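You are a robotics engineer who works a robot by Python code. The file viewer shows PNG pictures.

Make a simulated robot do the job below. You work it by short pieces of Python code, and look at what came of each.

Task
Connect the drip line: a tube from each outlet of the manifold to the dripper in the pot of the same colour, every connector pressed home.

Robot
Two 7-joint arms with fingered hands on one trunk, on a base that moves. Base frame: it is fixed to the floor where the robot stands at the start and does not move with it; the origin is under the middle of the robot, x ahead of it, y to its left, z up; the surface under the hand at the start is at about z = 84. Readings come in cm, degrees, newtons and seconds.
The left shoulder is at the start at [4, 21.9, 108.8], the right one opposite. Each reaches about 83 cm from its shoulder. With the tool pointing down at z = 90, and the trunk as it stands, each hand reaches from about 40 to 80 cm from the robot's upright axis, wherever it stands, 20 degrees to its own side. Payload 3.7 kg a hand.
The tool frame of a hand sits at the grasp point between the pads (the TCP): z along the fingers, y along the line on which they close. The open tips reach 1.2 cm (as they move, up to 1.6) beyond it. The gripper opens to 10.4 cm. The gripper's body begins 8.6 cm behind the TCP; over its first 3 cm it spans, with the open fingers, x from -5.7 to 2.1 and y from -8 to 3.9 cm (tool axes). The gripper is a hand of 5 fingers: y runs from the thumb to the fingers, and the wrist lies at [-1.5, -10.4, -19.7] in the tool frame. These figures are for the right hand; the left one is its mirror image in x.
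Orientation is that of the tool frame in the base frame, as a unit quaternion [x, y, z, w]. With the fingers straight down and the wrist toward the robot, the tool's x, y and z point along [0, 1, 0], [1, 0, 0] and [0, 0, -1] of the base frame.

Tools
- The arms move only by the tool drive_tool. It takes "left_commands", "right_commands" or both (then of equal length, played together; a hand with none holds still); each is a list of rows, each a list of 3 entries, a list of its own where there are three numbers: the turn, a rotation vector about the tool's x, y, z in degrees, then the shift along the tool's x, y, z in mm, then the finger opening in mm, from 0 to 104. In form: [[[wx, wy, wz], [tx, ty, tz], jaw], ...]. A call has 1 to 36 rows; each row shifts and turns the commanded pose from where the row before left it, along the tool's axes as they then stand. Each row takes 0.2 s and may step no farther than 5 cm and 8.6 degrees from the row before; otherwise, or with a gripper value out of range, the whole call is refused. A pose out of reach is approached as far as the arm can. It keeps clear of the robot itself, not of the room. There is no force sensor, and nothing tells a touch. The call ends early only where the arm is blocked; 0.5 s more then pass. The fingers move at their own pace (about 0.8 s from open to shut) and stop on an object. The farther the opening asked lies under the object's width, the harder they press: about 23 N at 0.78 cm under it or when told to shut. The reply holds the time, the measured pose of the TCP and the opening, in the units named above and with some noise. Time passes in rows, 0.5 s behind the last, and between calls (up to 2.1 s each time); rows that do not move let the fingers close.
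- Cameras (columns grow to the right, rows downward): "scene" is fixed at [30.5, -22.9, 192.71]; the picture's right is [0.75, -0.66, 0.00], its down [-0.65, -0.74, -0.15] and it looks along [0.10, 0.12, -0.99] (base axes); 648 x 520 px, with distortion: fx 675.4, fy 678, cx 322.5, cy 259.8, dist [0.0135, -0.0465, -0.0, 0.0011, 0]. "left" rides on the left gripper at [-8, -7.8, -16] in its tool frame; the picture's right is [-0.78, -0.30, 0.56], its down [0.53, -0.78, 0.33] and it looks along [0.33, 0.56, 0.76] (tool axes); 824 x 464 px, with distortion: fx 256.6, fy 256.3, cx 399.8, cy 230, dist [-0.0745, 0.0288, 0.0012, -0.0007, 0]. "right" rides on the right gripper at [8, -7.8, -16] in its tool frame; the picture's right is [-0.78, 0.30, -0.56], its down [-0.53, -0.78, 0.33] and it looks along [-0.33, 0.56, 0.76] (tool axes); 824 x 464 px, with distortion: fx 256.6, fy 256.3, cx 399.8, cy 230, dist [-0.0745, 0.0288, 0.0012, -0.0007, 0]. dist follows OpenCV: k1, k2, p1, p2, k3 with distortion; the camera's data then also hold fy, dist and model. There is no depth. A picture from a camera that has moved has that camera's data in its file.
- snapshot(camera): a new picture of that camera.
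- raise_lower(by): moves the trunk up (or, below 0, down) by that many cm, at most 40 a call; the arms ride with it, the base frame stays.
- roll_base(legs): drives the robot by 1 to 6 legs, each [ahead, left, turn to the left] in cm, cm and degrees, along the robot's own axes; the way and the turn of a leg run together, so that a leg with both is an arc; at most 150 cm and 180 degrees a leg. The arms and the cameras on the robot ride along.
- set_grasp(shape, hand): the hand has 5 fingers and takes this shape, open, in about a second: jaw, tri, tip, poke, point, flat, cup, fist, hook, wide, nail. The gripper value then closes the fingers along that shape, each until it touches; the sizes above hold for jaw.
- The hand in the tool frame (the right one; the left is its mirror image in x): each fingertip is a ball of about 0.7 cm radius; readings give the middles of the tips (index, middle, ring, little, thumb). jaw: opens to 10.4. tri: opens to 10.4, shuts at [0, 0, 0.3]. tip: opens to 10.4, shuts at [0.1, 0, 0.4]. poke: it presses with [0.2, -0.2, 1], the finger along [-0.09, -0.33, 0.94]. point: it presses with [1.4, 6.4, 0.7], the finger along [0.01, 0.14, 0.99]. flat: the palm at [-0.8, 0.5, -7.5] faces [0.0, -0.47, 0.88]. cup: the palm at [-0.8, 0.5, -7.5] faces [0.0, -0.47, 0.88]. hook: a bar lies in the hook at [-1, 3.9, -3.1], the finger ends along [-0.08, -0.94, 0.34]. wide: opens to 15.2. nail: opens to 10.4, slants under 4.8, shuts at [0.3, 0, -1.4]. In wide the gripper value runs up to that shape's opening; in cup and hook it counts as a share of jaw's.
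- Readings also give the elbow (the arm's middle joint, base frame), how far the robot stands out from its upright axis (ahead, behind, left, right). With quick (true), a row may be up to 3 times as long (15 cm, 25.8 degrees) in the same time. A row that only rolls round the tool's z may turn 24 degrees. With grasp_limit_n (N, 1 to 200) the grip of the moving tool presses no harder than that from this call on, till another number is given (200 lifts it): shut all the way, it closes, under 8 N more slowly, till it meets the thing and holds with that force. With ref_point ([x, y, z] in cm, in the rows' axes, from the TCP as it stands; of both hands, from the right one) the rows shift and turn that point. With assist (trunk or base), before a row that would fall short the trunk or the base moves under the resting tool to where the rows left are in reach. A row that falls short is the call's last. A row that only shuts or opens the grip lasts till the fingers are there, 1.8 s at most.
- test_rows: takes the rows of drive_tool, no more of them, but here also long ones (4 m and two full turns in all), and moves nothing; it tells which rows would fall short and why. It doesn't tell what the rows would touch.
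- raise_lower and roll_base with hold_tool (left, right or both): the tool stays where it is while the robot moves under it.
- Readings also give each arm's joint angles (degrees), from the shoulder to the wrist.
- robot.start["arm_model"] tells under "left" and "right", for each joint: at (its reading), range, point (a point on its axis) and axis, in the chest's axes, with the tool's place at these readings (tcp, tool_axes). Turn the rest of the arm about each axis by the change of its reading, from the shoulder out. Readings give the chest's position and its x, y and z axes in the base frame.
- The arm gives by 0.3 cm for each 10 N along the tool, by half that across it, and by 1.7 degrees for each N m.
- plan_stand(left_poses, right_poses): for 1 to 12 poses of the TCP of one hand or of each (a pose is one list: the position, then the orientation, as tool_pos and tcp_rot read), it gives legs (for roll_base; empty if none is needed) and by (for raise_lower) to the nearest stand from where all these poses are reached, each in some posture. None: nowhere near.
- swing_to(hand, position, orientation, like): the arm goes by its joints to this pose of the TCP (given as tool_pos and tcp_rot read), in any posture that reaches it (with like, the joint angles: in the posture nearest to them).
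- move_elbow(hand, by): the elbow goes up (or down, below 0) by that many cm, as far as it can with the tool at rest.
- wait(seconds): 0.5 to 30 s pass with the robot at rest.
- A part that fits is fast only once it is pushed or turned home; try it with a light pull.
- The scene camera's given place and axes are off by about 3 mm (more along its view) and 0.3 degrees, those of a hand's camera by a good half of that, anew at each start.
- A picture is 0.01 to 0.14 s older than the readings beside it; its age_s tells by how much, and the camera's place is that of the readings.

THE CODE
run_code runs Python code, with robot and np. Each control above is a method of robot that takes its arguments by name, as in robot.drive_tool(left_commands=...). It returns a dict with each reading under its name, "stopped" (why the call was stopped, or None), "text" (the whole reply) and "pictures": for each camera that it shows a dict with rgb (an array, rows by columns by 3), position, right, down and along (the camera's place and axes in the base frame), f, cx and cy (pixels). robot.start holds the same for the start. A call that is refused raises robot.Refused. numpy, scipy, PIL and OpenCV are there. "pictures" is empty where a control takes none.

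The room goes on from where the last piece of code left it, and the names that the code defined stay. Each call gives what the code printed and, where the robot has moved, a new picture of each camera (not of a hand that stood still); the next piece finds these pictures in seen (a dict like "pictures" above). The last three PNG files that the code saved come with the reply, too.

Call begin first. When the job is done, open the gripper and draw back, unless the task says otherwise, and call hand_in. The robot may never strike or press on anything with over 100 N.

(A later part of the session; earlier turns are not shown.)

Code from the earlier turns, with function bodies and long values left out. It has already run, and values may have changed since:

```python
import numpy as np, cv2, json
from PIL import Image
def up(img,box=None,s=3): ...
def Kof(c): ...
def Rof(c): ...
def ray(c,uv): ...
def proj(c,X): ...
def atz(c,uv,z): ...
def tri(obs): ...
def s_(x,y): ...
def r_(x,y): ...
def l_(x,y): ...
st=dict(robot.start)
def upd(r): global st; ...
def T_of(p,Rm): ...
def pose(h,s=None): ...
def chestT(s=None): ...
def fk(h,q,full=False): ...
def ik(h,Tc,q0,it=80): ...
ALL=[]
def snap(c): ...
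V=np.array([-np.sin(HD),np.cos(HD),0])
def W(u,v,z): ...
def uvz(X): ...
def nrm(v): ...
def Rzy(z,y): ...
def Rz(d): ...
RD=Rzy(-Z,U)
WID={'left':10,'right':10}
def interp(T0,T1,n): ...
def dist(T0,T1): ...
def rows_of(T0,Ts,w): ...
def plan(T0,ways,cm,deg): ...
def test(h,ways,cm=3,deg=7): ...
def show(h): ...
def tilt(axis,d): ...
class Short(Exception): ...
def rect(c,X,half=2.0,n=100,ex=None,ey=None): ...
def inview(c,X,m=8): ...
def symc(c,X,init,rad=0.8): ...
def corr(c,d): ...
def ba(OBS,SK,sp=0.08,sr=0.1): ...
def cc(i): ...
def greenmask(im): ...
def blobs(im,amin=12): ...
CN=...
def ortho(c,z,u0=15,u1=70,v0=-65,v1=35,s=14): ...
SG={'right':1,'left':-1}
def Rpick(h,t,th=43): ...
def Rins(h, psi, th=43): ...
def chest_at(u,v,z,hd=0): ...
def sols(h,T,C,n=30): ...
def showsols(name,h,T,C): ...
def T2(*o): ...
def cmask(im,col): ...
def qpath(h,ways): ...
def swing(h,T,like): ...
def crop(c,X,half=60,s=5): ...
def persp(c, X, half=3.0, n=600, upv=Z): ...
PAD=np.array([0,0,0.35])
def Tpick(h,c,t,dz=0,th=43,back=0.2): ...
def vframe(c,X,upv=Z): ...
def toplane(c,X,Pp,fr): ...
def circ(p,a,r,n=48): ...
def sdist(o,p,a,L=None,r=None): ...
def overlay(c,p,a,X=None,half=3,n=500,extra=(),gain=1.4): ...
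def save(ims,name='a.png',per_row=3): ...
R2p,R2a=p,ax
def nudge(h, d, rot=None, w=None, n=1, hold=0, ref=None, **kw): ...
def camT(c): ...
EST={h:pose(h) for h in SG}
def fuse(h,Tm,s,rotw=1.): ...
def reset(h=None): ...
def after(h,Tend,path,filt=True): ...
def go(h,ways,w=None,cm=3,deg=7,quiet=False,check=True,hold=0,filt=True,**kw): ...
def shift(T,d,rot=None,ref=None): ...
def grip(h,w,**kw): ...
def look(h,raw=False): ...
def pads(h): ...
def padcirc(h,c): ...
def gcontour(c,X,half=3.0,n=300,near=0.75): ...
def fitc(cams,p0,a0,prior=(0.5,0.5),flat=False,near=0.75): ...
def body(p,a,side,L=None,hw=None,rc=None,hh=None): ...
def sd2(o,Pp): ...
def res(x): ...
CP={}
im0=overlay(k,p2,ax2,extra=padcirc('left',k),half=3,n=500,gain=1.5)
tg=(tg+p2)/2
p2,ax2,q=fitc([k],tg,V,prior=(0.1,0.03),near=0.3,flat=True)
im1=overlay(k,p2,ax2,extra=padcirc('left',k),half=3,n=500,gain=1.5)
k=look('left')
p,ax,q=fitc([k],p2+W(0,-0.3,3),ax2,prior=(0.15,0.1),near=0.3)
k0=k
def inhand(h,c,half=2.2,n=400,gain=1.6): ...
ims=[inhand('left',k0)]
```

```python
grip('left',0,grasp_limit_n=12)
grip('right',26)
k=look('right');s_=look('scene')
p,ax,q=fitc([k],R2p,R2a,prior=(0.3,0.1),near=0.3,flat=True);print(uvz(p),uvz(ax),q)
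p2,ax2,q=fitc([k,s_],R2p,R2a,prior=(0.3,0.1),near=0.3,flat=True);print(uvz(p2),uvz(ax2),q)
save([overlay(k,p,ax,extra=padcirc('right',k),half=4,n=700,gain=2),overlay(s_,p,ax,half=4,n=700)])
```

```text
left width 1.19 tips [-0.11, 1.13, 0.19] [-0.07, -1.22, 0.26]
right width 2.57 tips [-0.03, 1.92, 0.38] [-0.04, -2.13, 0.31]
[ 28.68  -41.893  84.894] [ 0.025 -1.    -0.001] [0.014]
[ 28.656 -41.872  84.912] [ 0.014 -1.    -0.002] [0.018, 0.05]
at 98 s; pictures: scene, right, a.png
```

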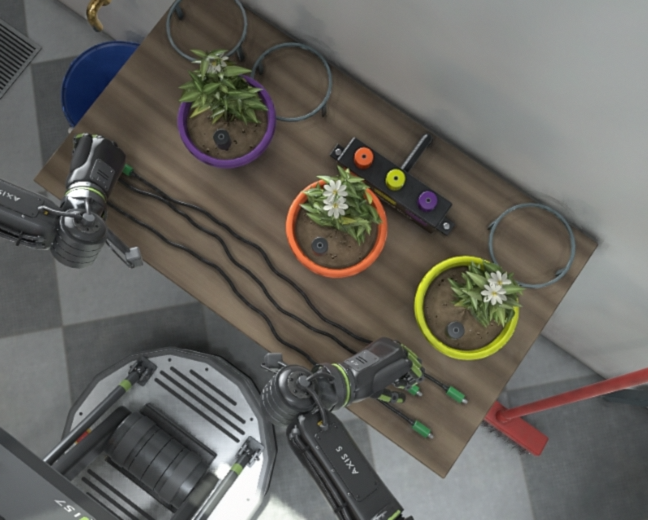

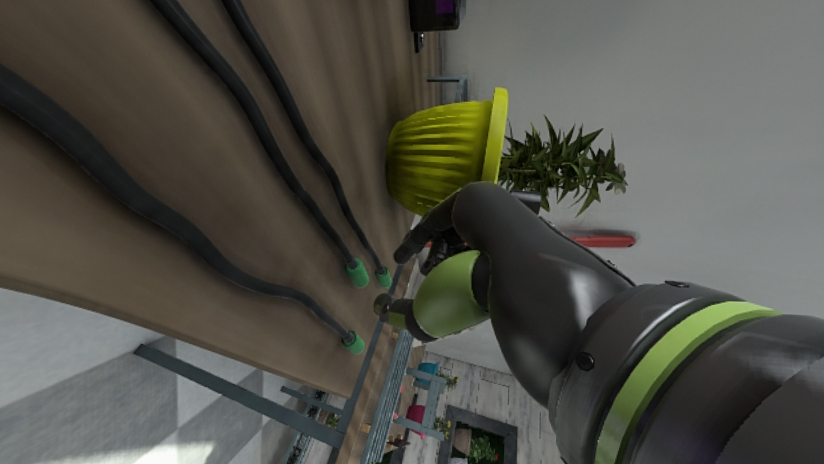

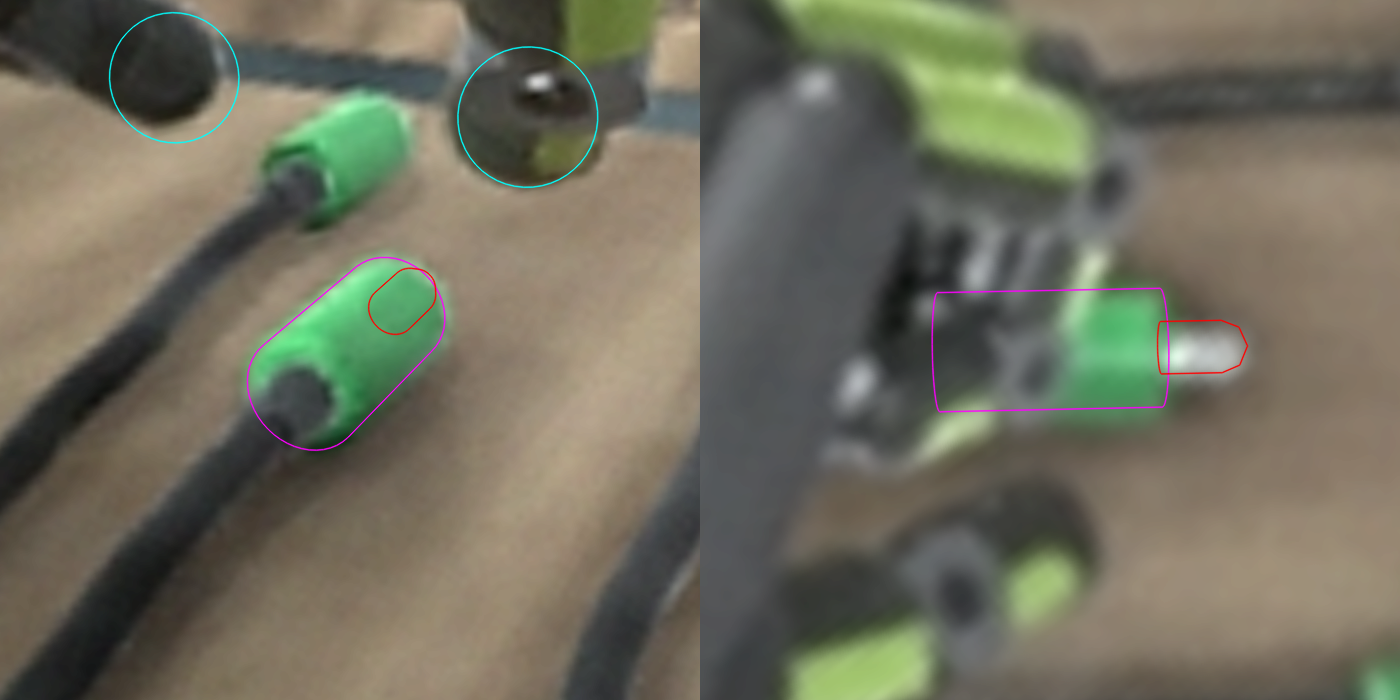

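```python
tg=p2.copy();tg[2]=84.70
go('right',Tpick('right',tg,ax2*[1,1,0],0.4),cm=1)
k=look('right');ims=[inhand('right',k)];print(uvz(fitc([k],p2,ax2,prior=(0.15,0.02),near=0.3,flat=True)[0]))
go('right',Tpick('right',tg,ax2*[1,1,0],0.0),cm=0.4)
k=look('right');ims.append(inhand('right',k));print(uvz(fitc([k],p2,ax2,prior=(0.15,0.02),near=0.3,flat=True)[0]))
grip('right',18);grip('right',0,grasp_limit_n=12)
ims.append(inhand('right',look('right')))
go('right',shift(EST['right'],W(0,0,1.0)),cm=0.5)
for i in range(5):
    ims.append(inhand('right',look('right')));print(st['clock'],st['right_width'],st['right_fingertips'][0],st['right_fingertips'][4],st['left_width'])
    upd(robot.wait(seconds=1.5))
save(ims,per_row=4)
```

```text
meas-aim [-0.064  0.055  0.031] right uvz [ 28.586 -41.361  85.37 ] w 2.61 q [56.5, 48.3, -88.9, 114.7, 6.6, -101.9, 52.3] elb [  6.075 -54.075 106.92 ]
[ 28.652 -41.897  84.91 ]
meas-aim [-0.    -0.064  0.191] right uvz [ 28.65 -41.48  85.13] w 2.38 q [56.3, 47.8, -89.0, 114.0, 6.4, -101.9, 52.1] elb [  6.342 -54.078 106.88 ]
[ 28.646 -41.894  84.806]
right width 1.68 tips [0.13, 1.19, 0.34] [0.01, -1.27, 0.13]
right width 1.3 tips [0.15, 1.16, 0.36] [-0.02, -1.13, 0.23]
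meas-aim [ 0.001 -0.158 -0.022] right uvz [ 28.672 -41.557  85.99 ] w 1.29 q [56.9, 48.4, -88.1, 115.2, 7.5, -102.4, 51.3] elb [  6.372 -54.208 107.3  ]
103.0 1.29 [0.07, 1.22, 0.26] [-0.01, -1.25, 0.34] 1.37
104.5 1.31 [0.08, 1.31, 0.29] [0.04, -1.19, 0.25] 1.41
106.0 1.31 [0.08, 1.31, 0.29] [0.04, -1.19, 0.25] 1.41
107.5 1.31 [0.08, 1.31, 0.29] [0.04, -1.19, 0.25] 1.41
109.0 1.31 [0.08, 1.31, 0.29] [0.04, -1.19, 0.25] 1.41
at 110 s; pictures: scene, right, a.png
```

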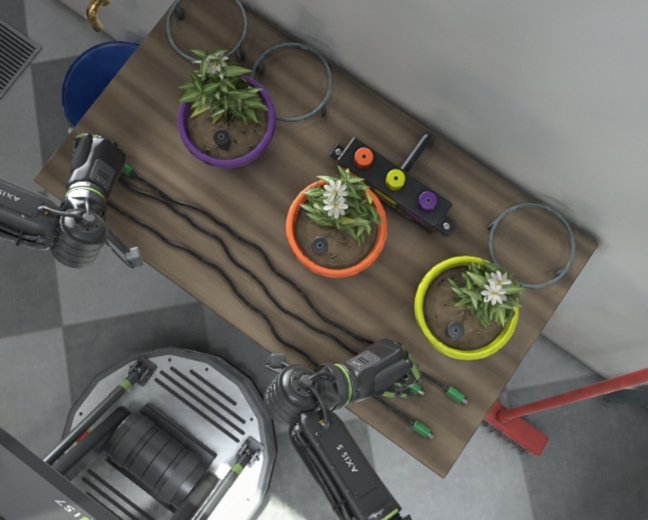

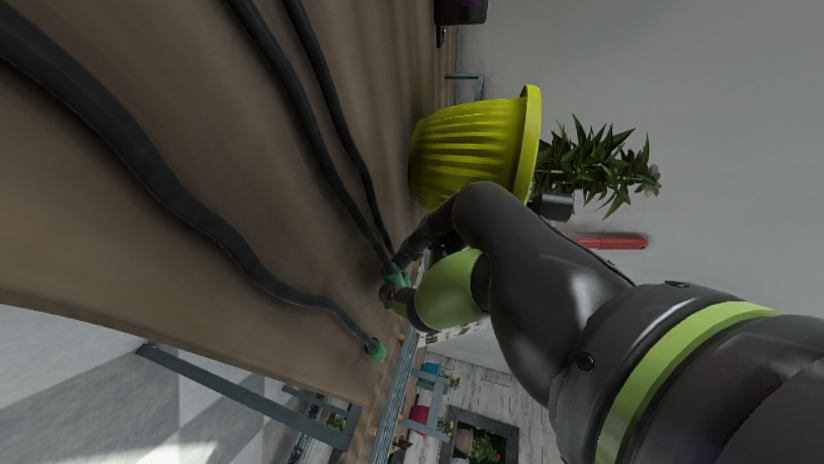

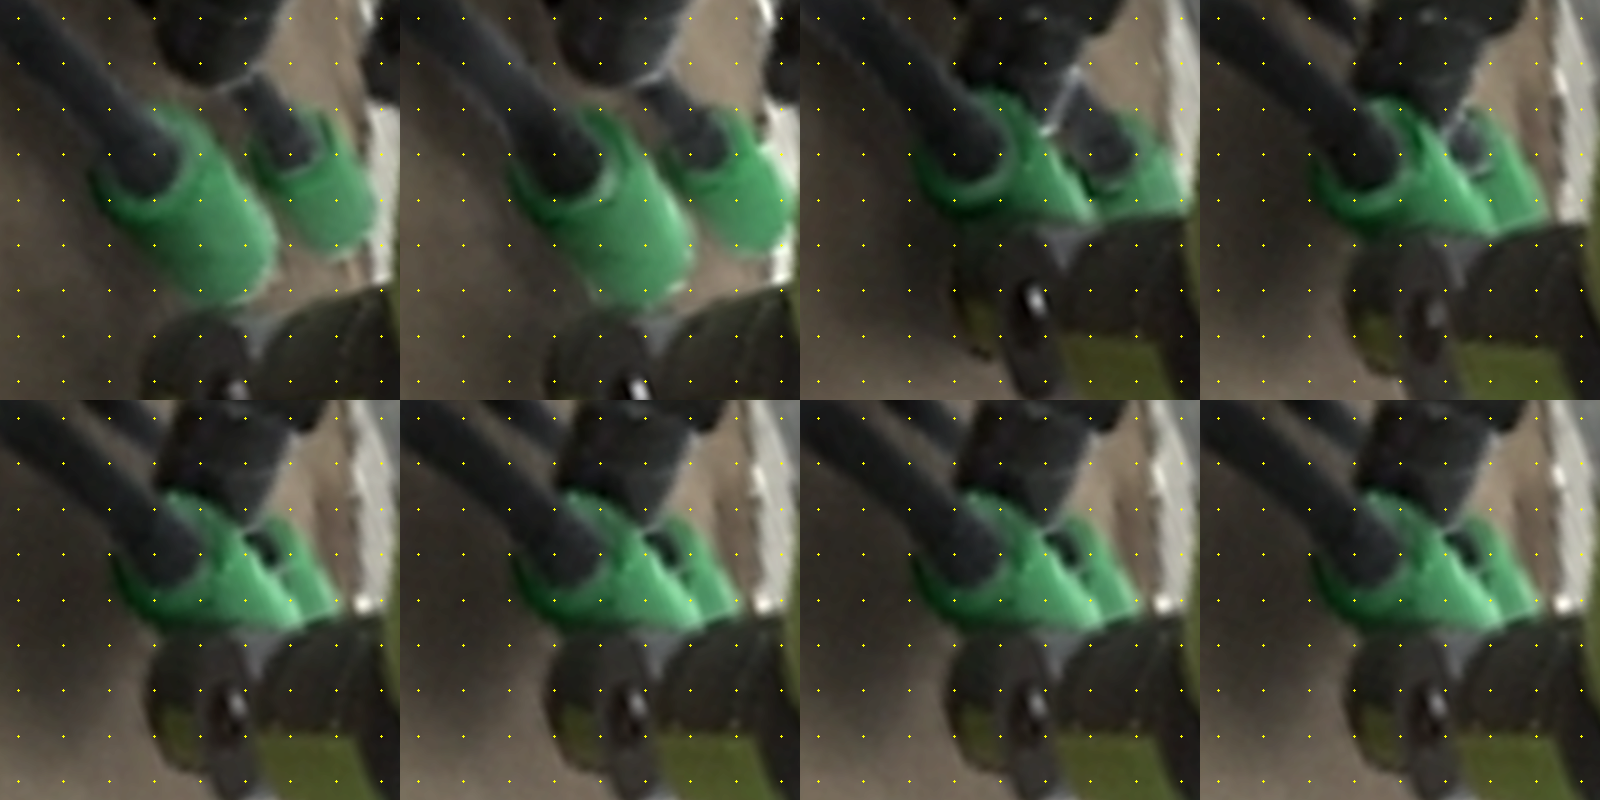

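```python
def go2(wl,wr,cm=2,deg=5,quiet=False):
    if isinstance(wl,np.ndarray): wl=[wl]
    if isinstance(wr,np.ndarray): wr=[wr]
    A={'left':[],'right':[]};pl,pr=EST['left'],EST['right']
    for Tl,Tr in zip(wl,wr):
        (d1,a1),(d2,a2)=dist(pl,Tl),dist(pr,Tr);n=max(1,int(np.ceil(max(d1/cm,d2/cm,a1/deg,a2/deg))))
        A['left']+=interp(pl,Tl,n);A['right']+=interp(pr,Tr,n);pl,pr=Tl,Tr
    rows={h:rows_of(EST[h],A[h],WID[h]) for h in A}
    for i in range(0,len(rows['left']),36):
        kw={h+'_commands':rows[h][i:i+36] for h in A}
        t=robot.test_rows(**kw)['text']
        if 'every row is in reach' not in t: raise Short(t)
        r=upd(robot.drive_tool(**kw))
        if r['stopped']: reset();raise Short(r['text'])
        for h in A: Te=A[h][i:i+36][-1];after(h,Te,dist(EST[h],Te))
    if not quiet: show('left');show('right')
def Rroll(h,ang,psi=0):
    # ang: tilt of tool z from vertical, + = insertion side, - = pick side
    return Rins(h,psi,ang)
go2([shift(EST['left'],W(-0.3,-1,5)),T_of(W(27.5,14,99),Rroll('left',-5))],[shift(EST['right'],W(-0.5,0.8,5)),T_of(W(27.5,-37,99),Rroll('right',-5))])
save([inhand('left',look('left')),inhand('right',look('right'))])
```

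```text
left uvz [27.442 13.959 99.05 ] w 1.42 q [83.1, 64.0, -83.3, 129.7, 52.2, -81.0, 65.8] elb [  2.698  39.647 117.76 ]
right uvz [ 27.508 -37.098  98.98 ] w 0.01 q [60.3, 66.4, -57.2, 129.0, 50.4, -84.4, 55.1] elb [ -0.107 -60.45  113.17 ]
at 114 s; pictures: scene, right, left, a.png
```

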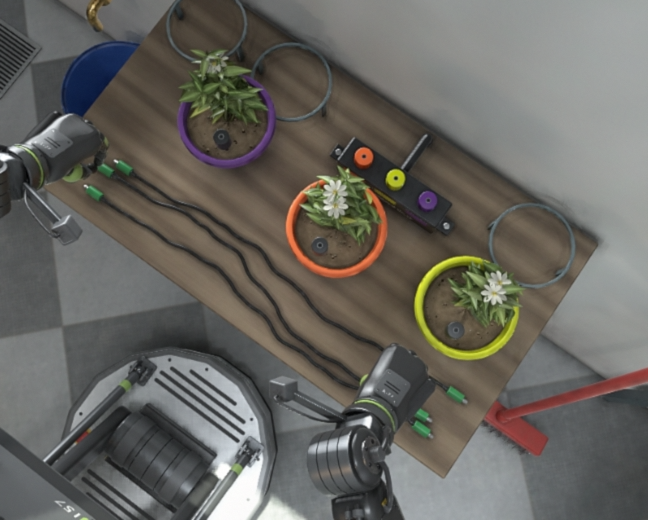

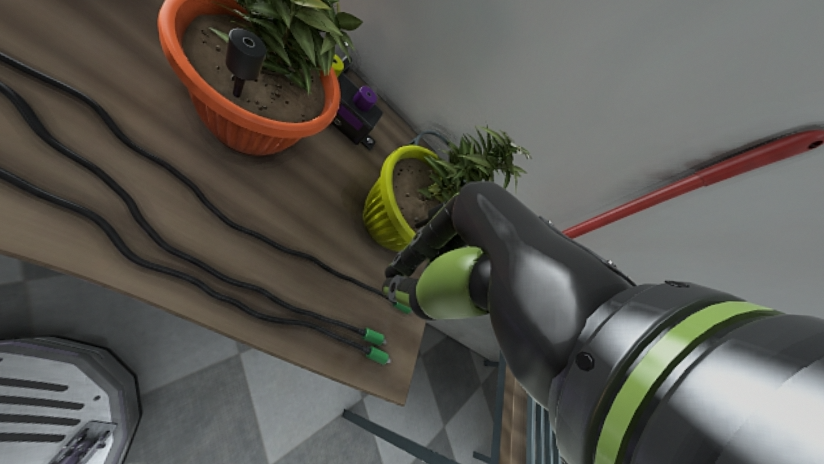

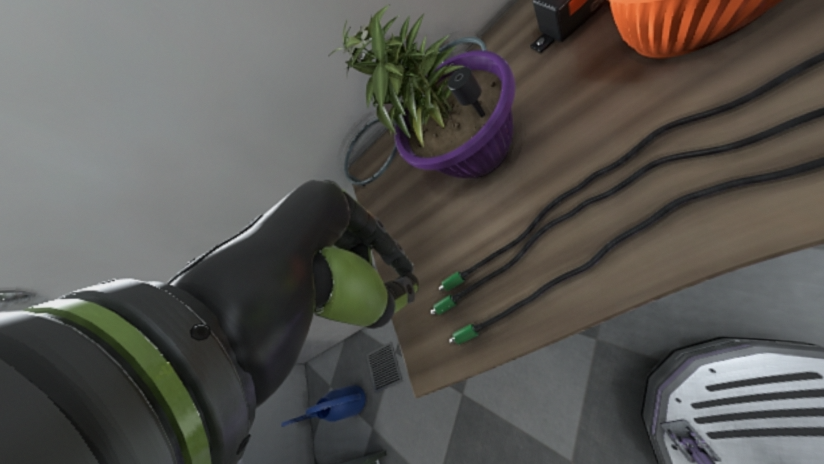

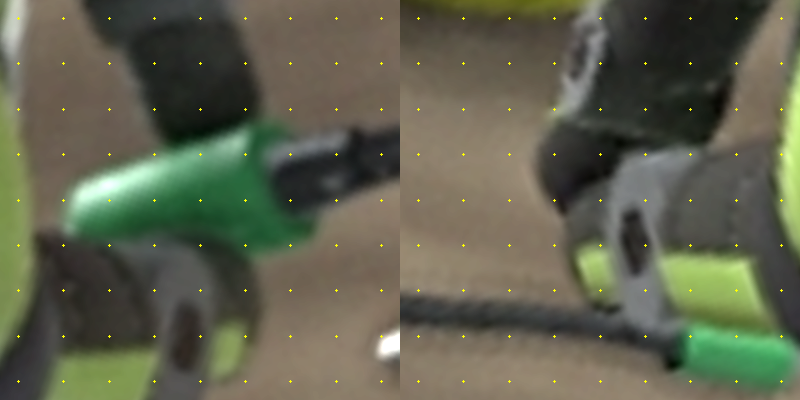

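```python
go2(T_of(W(27,20,110),RD),T_of(W(28,-52,110),Rroll('right',15,-15)))
for h in SG:
    upd(robot.set_grasp(shape='tri',hand=h))
WID={'left':30,'right':30}
upd(robot.drive_tool(left_commands=[[[0,0,0],[0,0,0],30]],right_commands=[[[0,0,0],[0,0,0],30]]))
s_=look('scene');Image.fromarray(ortho(s_,84.6,u0=15,u1=60,v0=-60,v1=30,s=18)).save('a.png')
```

```text
left uvz [ 27.028  19.903 110.03 ] w 0.0 q [97.4, 74.3, -75.2, 122.8, 76.2, -82.8, 48.1] elb [ -2.62   42.158 120.78 ]
right uvz [ 27.951 -51.939 110.04 ] w 0.01 q [64.0, 89.3, -44.8, 108.9, 85.3, -70.3, 40.7] elb [-10.262 -63.683 119.55 ]
at 122 s; pictures: scene, right, left, a.png
```

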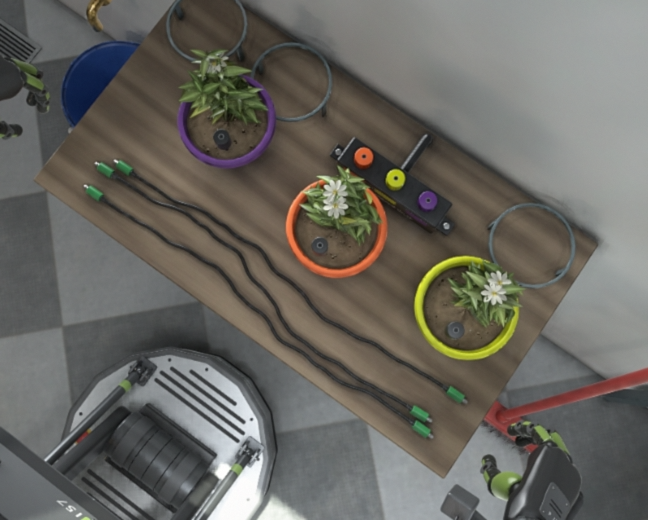

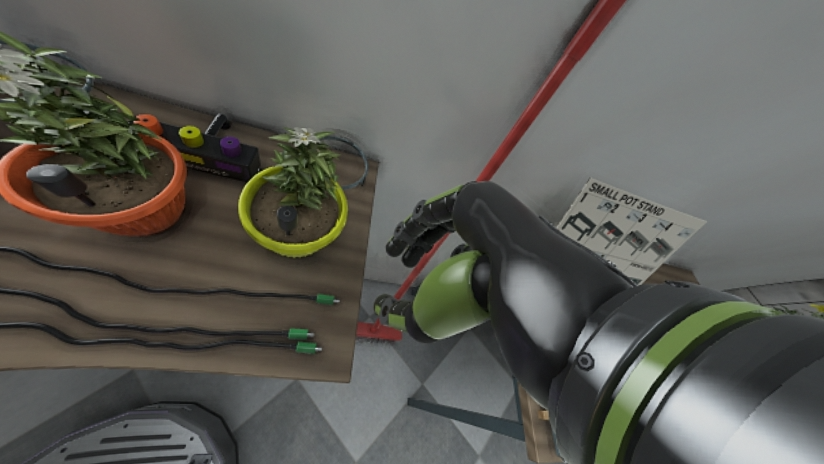

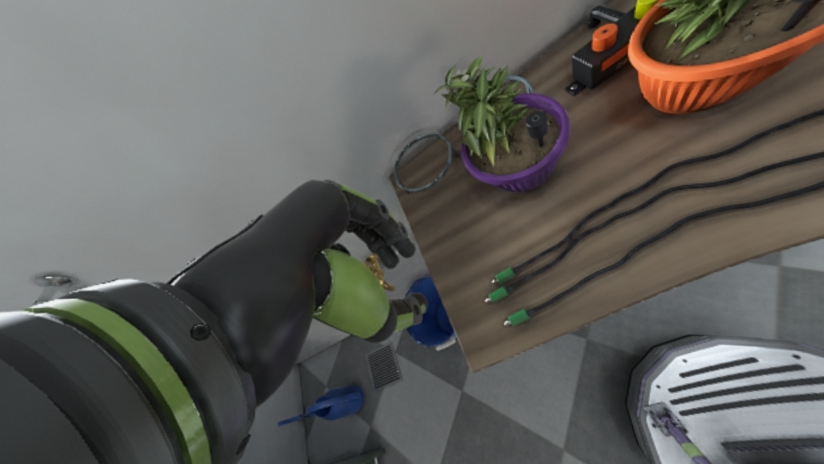

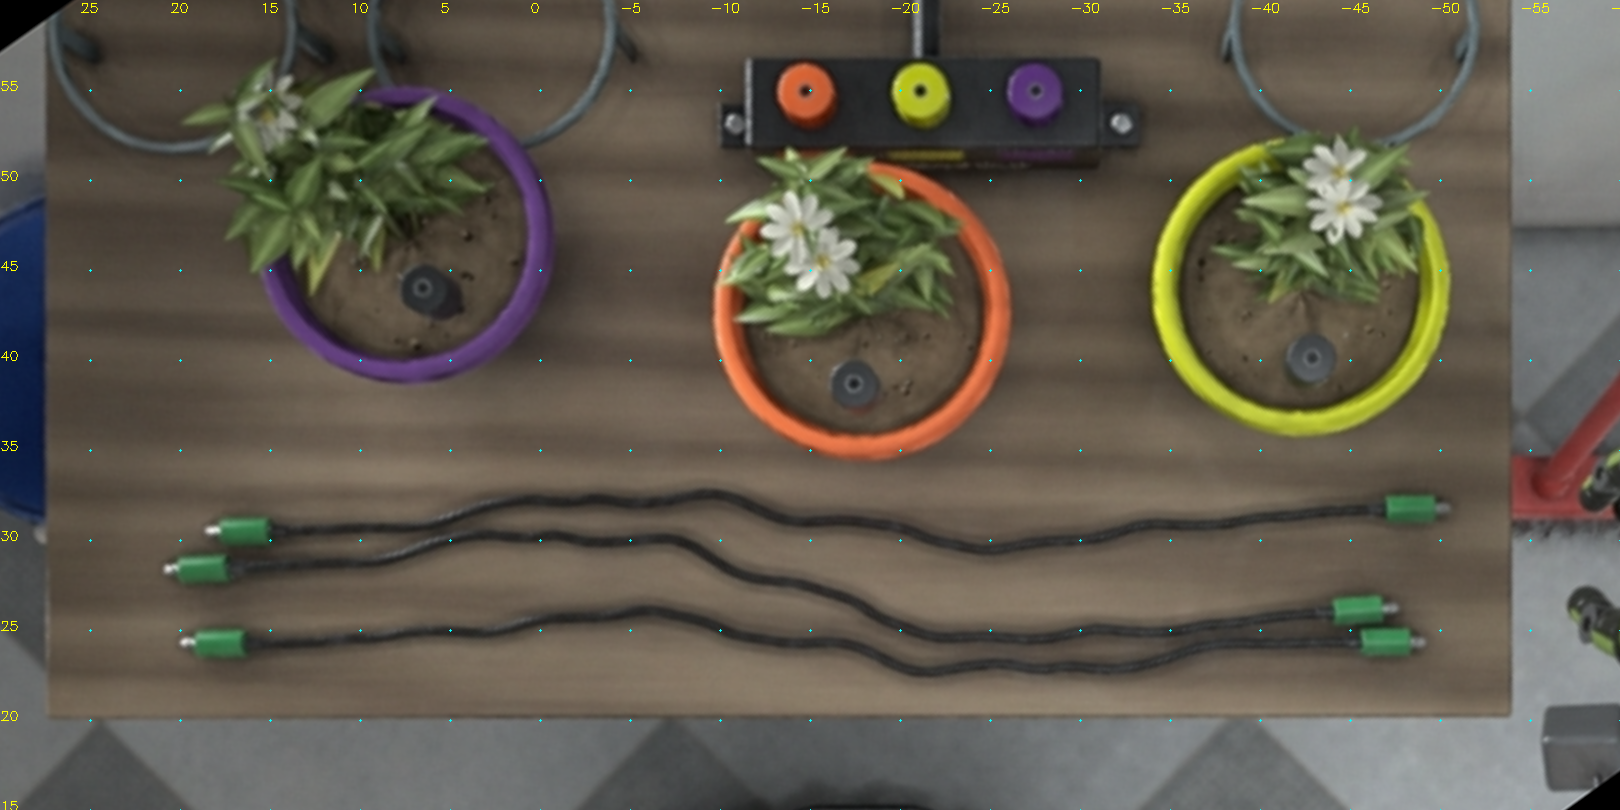

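```python
def base(a,l,t=0,**kw):
    r=upd(robot.roll_base(legs=[[a,l,t]],**kw));reset();print('chest',uvz(st['chest position']),st['robot x, y, heading']);return r
go2(T_of(W(26,12,112),RD),T_of(W(26,-46,112),Rroll('right',15,-15)))
base(0,-11)
go('left',[T_of(W(26,-20,104),RD),T_of(W(28.5,-30,98),RD),T_of(W(30,-30,89),Rz(6)@RD)],w=24)
k=look('left');Image.fromarray(ortho(k,84.6,u0=20,u1=40,v0=-45,v1=-15,s=40)).save('a.png')
```

```text
left uvz [ 25.985  11.976 111.97 ] w 3.0 q [100.2, 61.5, -73.1, 126.5, 76.0, -91.6, 62.9] elb [  3.706  38.879 122.53 ]
right uvz [ 25.992 -46.002 111.85 ] w 3.02 q [66.9, 86.1, -41.3, 119.2, 82.4, -78.4, 52.9] elb [ -8.685 -63.416 119.21 ]
chest [-16.573 -21.3   118.86 ] [-11.44, -24.34, 13.6]
meas-aim [-0.027  0.155 -0.02 ] left uvz [ 29.973 -29.845  88.98 ] w 2.33 q [79.7, 1.8, -97.8, 92.6, 42.7, -88.6, 100.9] elb [ 18.49    0.136 113.17 ]
at 130 s; pictures: scene, right, left, a.png
```

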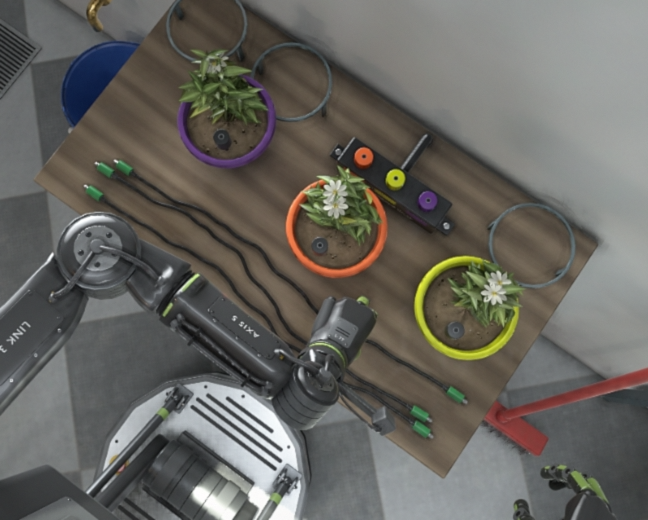

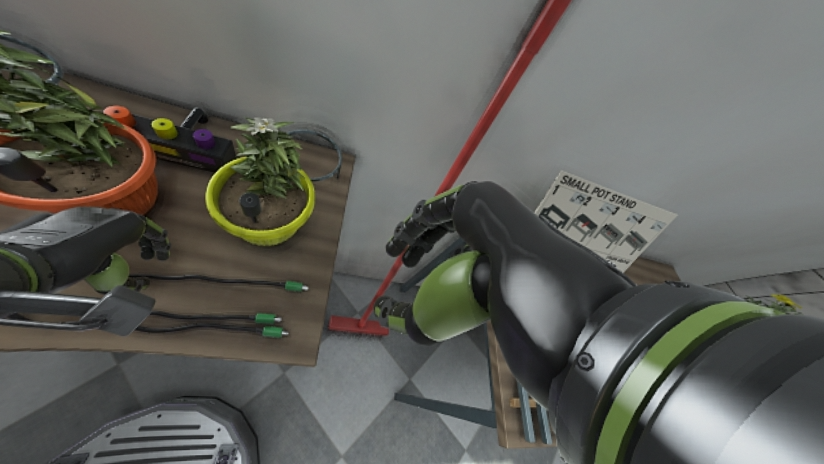

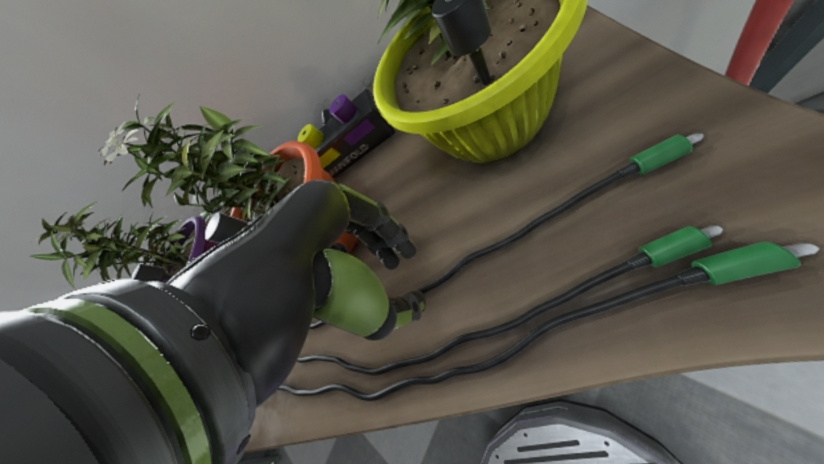

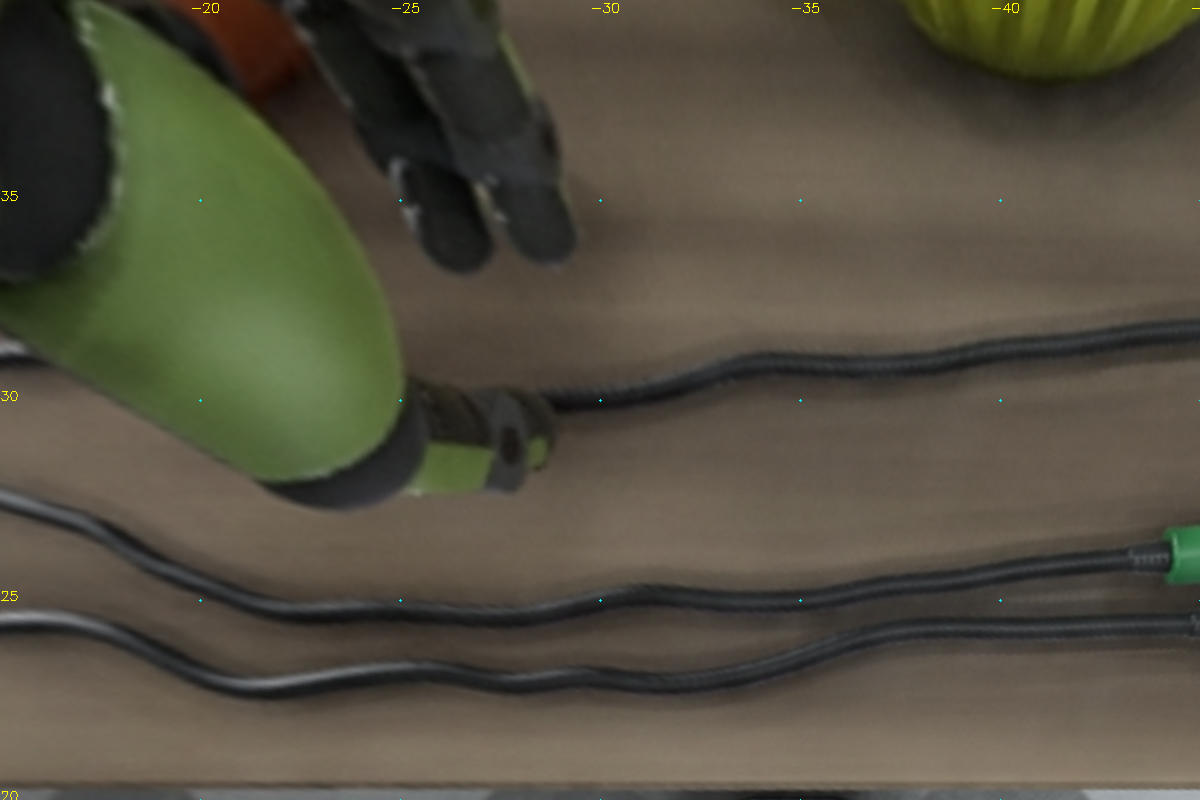

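```python
go('left',T_of(W(30,-30,85.8),Rz(6)@RD),cm=1)
go('left',T_of(W(30,-30,85.1),Rz(6)@RD),cm=0.35,filt=False)
grip('left',0,grasp_limit_n=10)
ims=[inhand('left',look('left'),half=3,n=500)]
go('left',T_of(W(30,-30,88),Rz(6)@RD),cm=0.8)
ims.append(inhand('left',look('left'),half=3,n=500));save(ims)
```

```text
meas-aim [-0.109 -0.01   0.02 ] left uvz [ 29.891 -30.01   85.82 ] w 2.33 q [76.8, 1.1, -100.5, 90.4, 39.7, -86.0, 102.9] elb [ 18.125  -0.352 111.91 ]
meas-aim [-0.074 -0.039  0.07 ] left uvz [ 29.926 -30.039  85.17 ] w 2.47 q [76.1, 0.9, -100.9, 89.7, 38.9, -85.5, 103.0] elb [ 18.099  -0.376 110.83 ]
left width 0.95 tips [-0.87, 1.19, 0.38] [-0.01, -1.47, 0.25]
meas-aim [0.007 0.127 0.   ] left uvz [ 30.007 -29.873  88.   ] w 0.0 q [79.3, 1.3, -99.3, 91.9, 42.1, -87.8, 102.4] elb [ 18.452  -0.534 112.63 ]
at 136 s; pictures: scene, left, a.png
```

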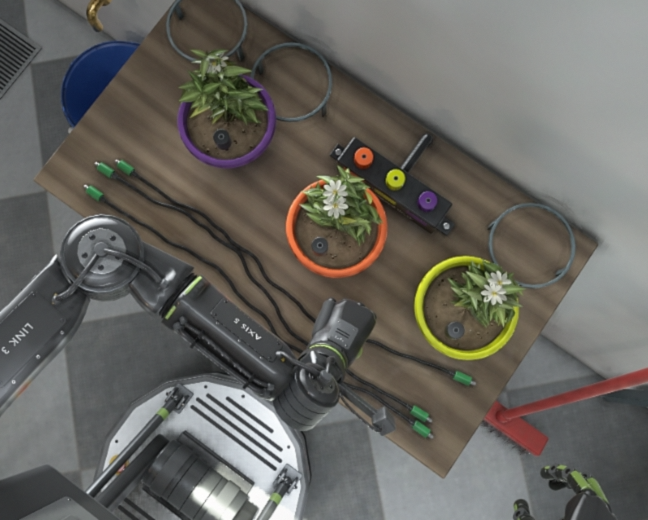

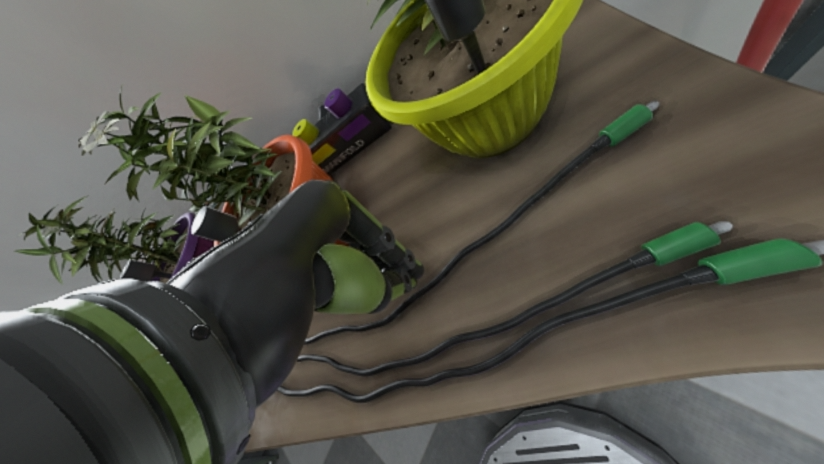

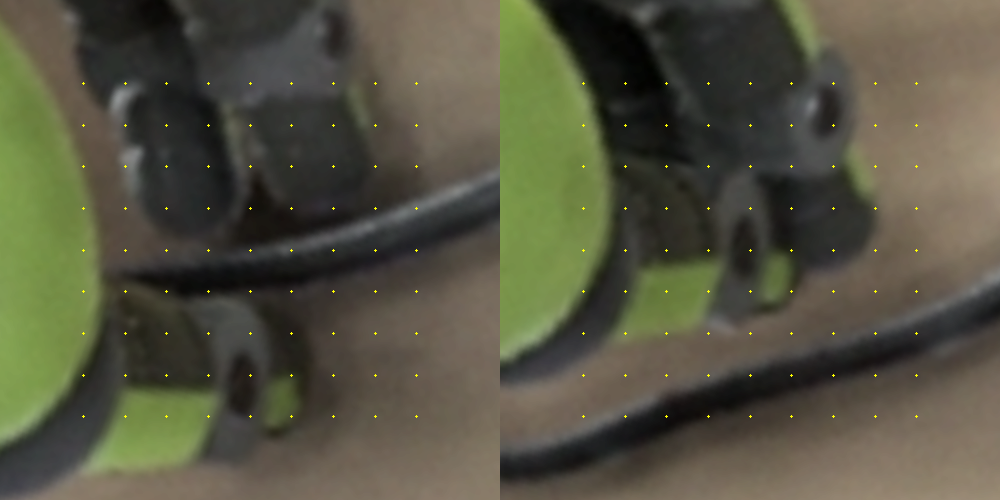

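```python
grip('left',22,grasp_limit_n=200)
k=look('left');Image.fromarray(ortho(k,84.55,u0=22,u1=38,v0=-45,v1=-15,s=40)).save('a.png')
s_=look('scene');Image.fromarray(ortho(s_,84.6,u0=15,u1=45,v0=-60,v1=30,s=18)).save('b.png')
```

```text
left width 2.2 tips [-0.92, 1.81, 0.37] [0.0, -1.91, 0.25]
at 139 s; pictures: scene, left, a.png, b.png
```

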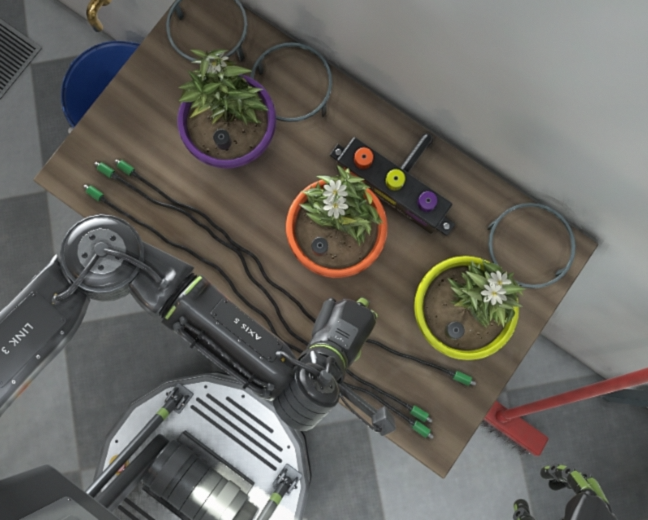

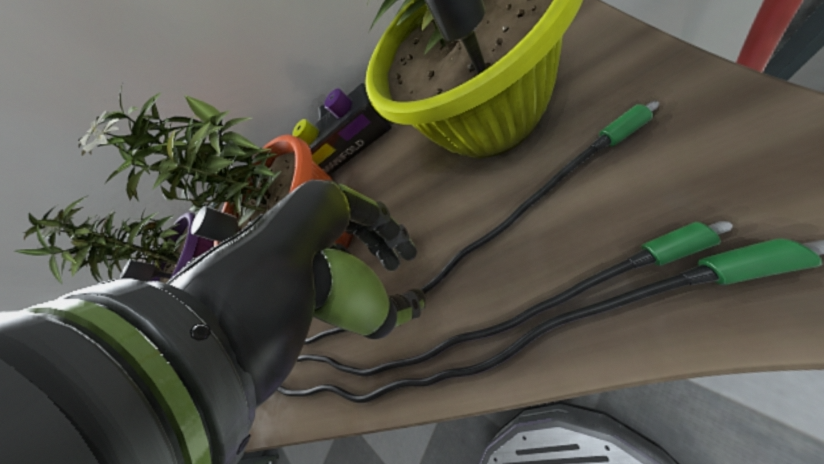

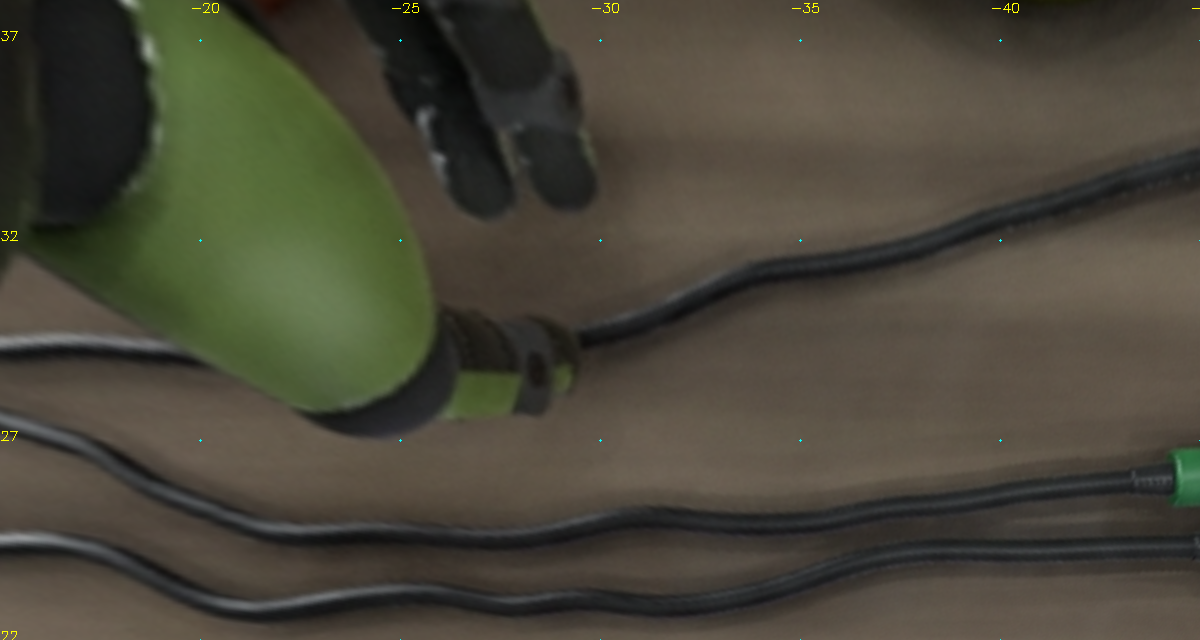

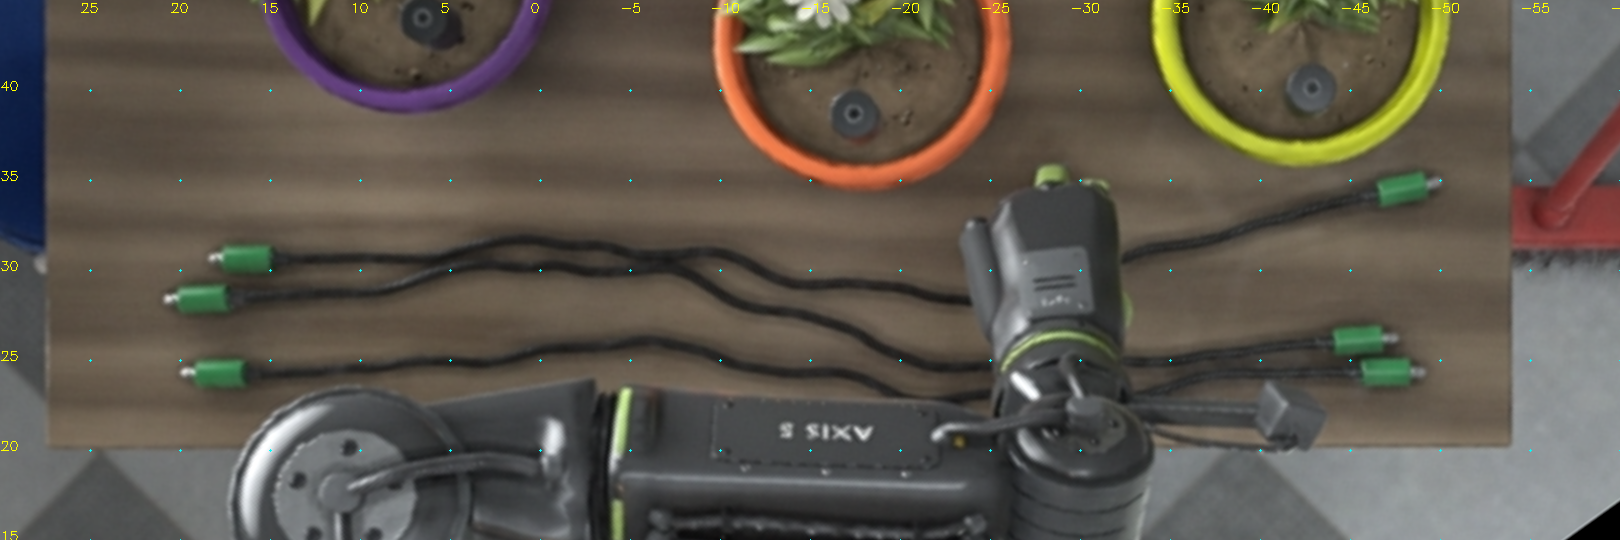

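```python
Rt=Rz(14)@RD
go('left',T_of(W(29.65,-30,85.9),Rt),cm=1)
go('left',T_of(W(29.65,-30,85.15),Rt),cm=0.35,filt=False)
ims=[inhand('left',look('left'),half=3,n=400)]
grip('left',3)
ims.append(inhand('left',look('left'),half=3,n=400))
upd(robot.wait(seconds=1.0));print(st['left_width'],st['left_fingertips'])
ims.append(inhand('left',look('left'),half=3,n=400));save(ims)
```

```text
meas-aim [-0.032 -0.078 -0.11 ] left uvz [ 29.618 -30.078  85.79 ] w 2.24 q [75.9, -1.5, -98.9, 88.1, 40.4, -92.2, 107.6] elb [ 17.67   -2.022 110.4  ]
meas-aim [-0.081 -0.066  0.12 ] left uvz [ 29.569 -30.066  85.27 ] w 2.28 q [72.6, -1.2, -96.4, 87.7, 37.0, -93.5, 105.9] elb [ 17.541  -1.96  109.05 ]
left width 0.53 tips [-0.78, 0.77, 0.36] [0.04, -0.63, 0.23]
0.15 [[-0.89, 0.84, 0.44], [0.71, 0.78, 0.39], [2.43, -0.62, -6.17], [3.69, -0.69, -6.64], [-0.13, -0.7, 0.3]]
at 144 s; pictures: scene, left, a.png
```

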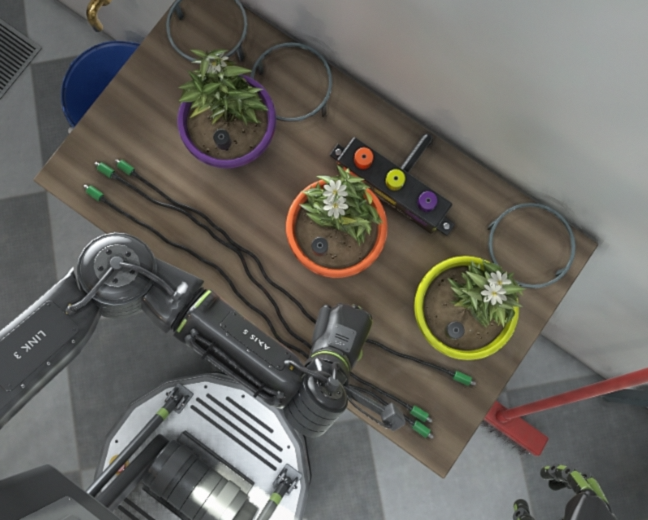

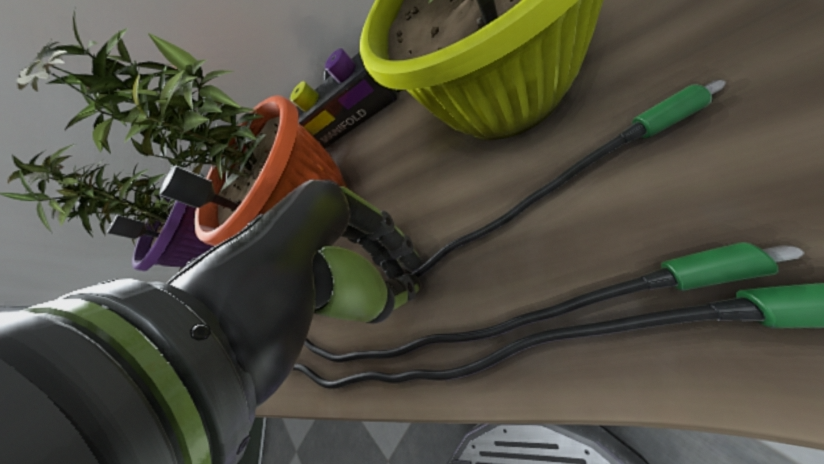

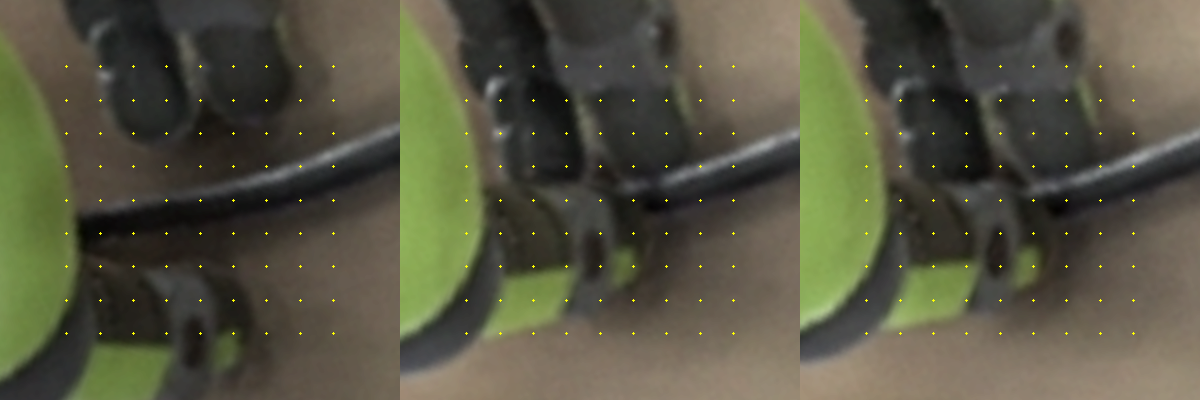

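```python
go('left',T_of(W(29.65,-30,86.5),Rt),cm=0.4)
ims=[inhand('left',look('left'),half=3,n=400)]
go('left',T_of(W(29.65,-30,89),Rt),cm=0.8)
ims.append(inhand('left',look('left'),half=3,n=400));print(st['left_fingertips'])
upd(robot.wait(seconds=1.5));print(st['left_width'],st['left_fingertips'])
ims.append(inhand('left',look('left'),half=3,n=400));save(ims)
```

```text
meas-aim [-0.149 -0.05   0.01 ] left uvz [ 29.501 -30.05   86.51 ] w 0.32 q [73.5, -1.1, -95.2, 88.5, 37.8, -94.7, 105.3] elb [ 17.593  -1.787 109.65 ]
meas-aim [-0.055  0.123  0.03 ] left uvz [ 29.595 -29.877  89.03 ] w 0.35 q [75.5, -0.7, -92.8, 90.4, 39.6, -97.3, 104.2] elb [ 17.73   -1.347 110.37 ]
[[-0.89, 0.84, 0.44], [0.71, 0.78, 0.39], [2.47, -0.68, -5.46], [3.76, -0.87, -6.26], [0.0, -0.88, 0.28]]
0.35 [[-0.89, 0.84, 0.44], [0.71, 0.78, 0.39], [2.47, -0.68, -5.46], [3.76, -0.87, -6.26], [0.0, -0.88, 0.28]]
at 148 s; pictures: scene, left, a.png
```

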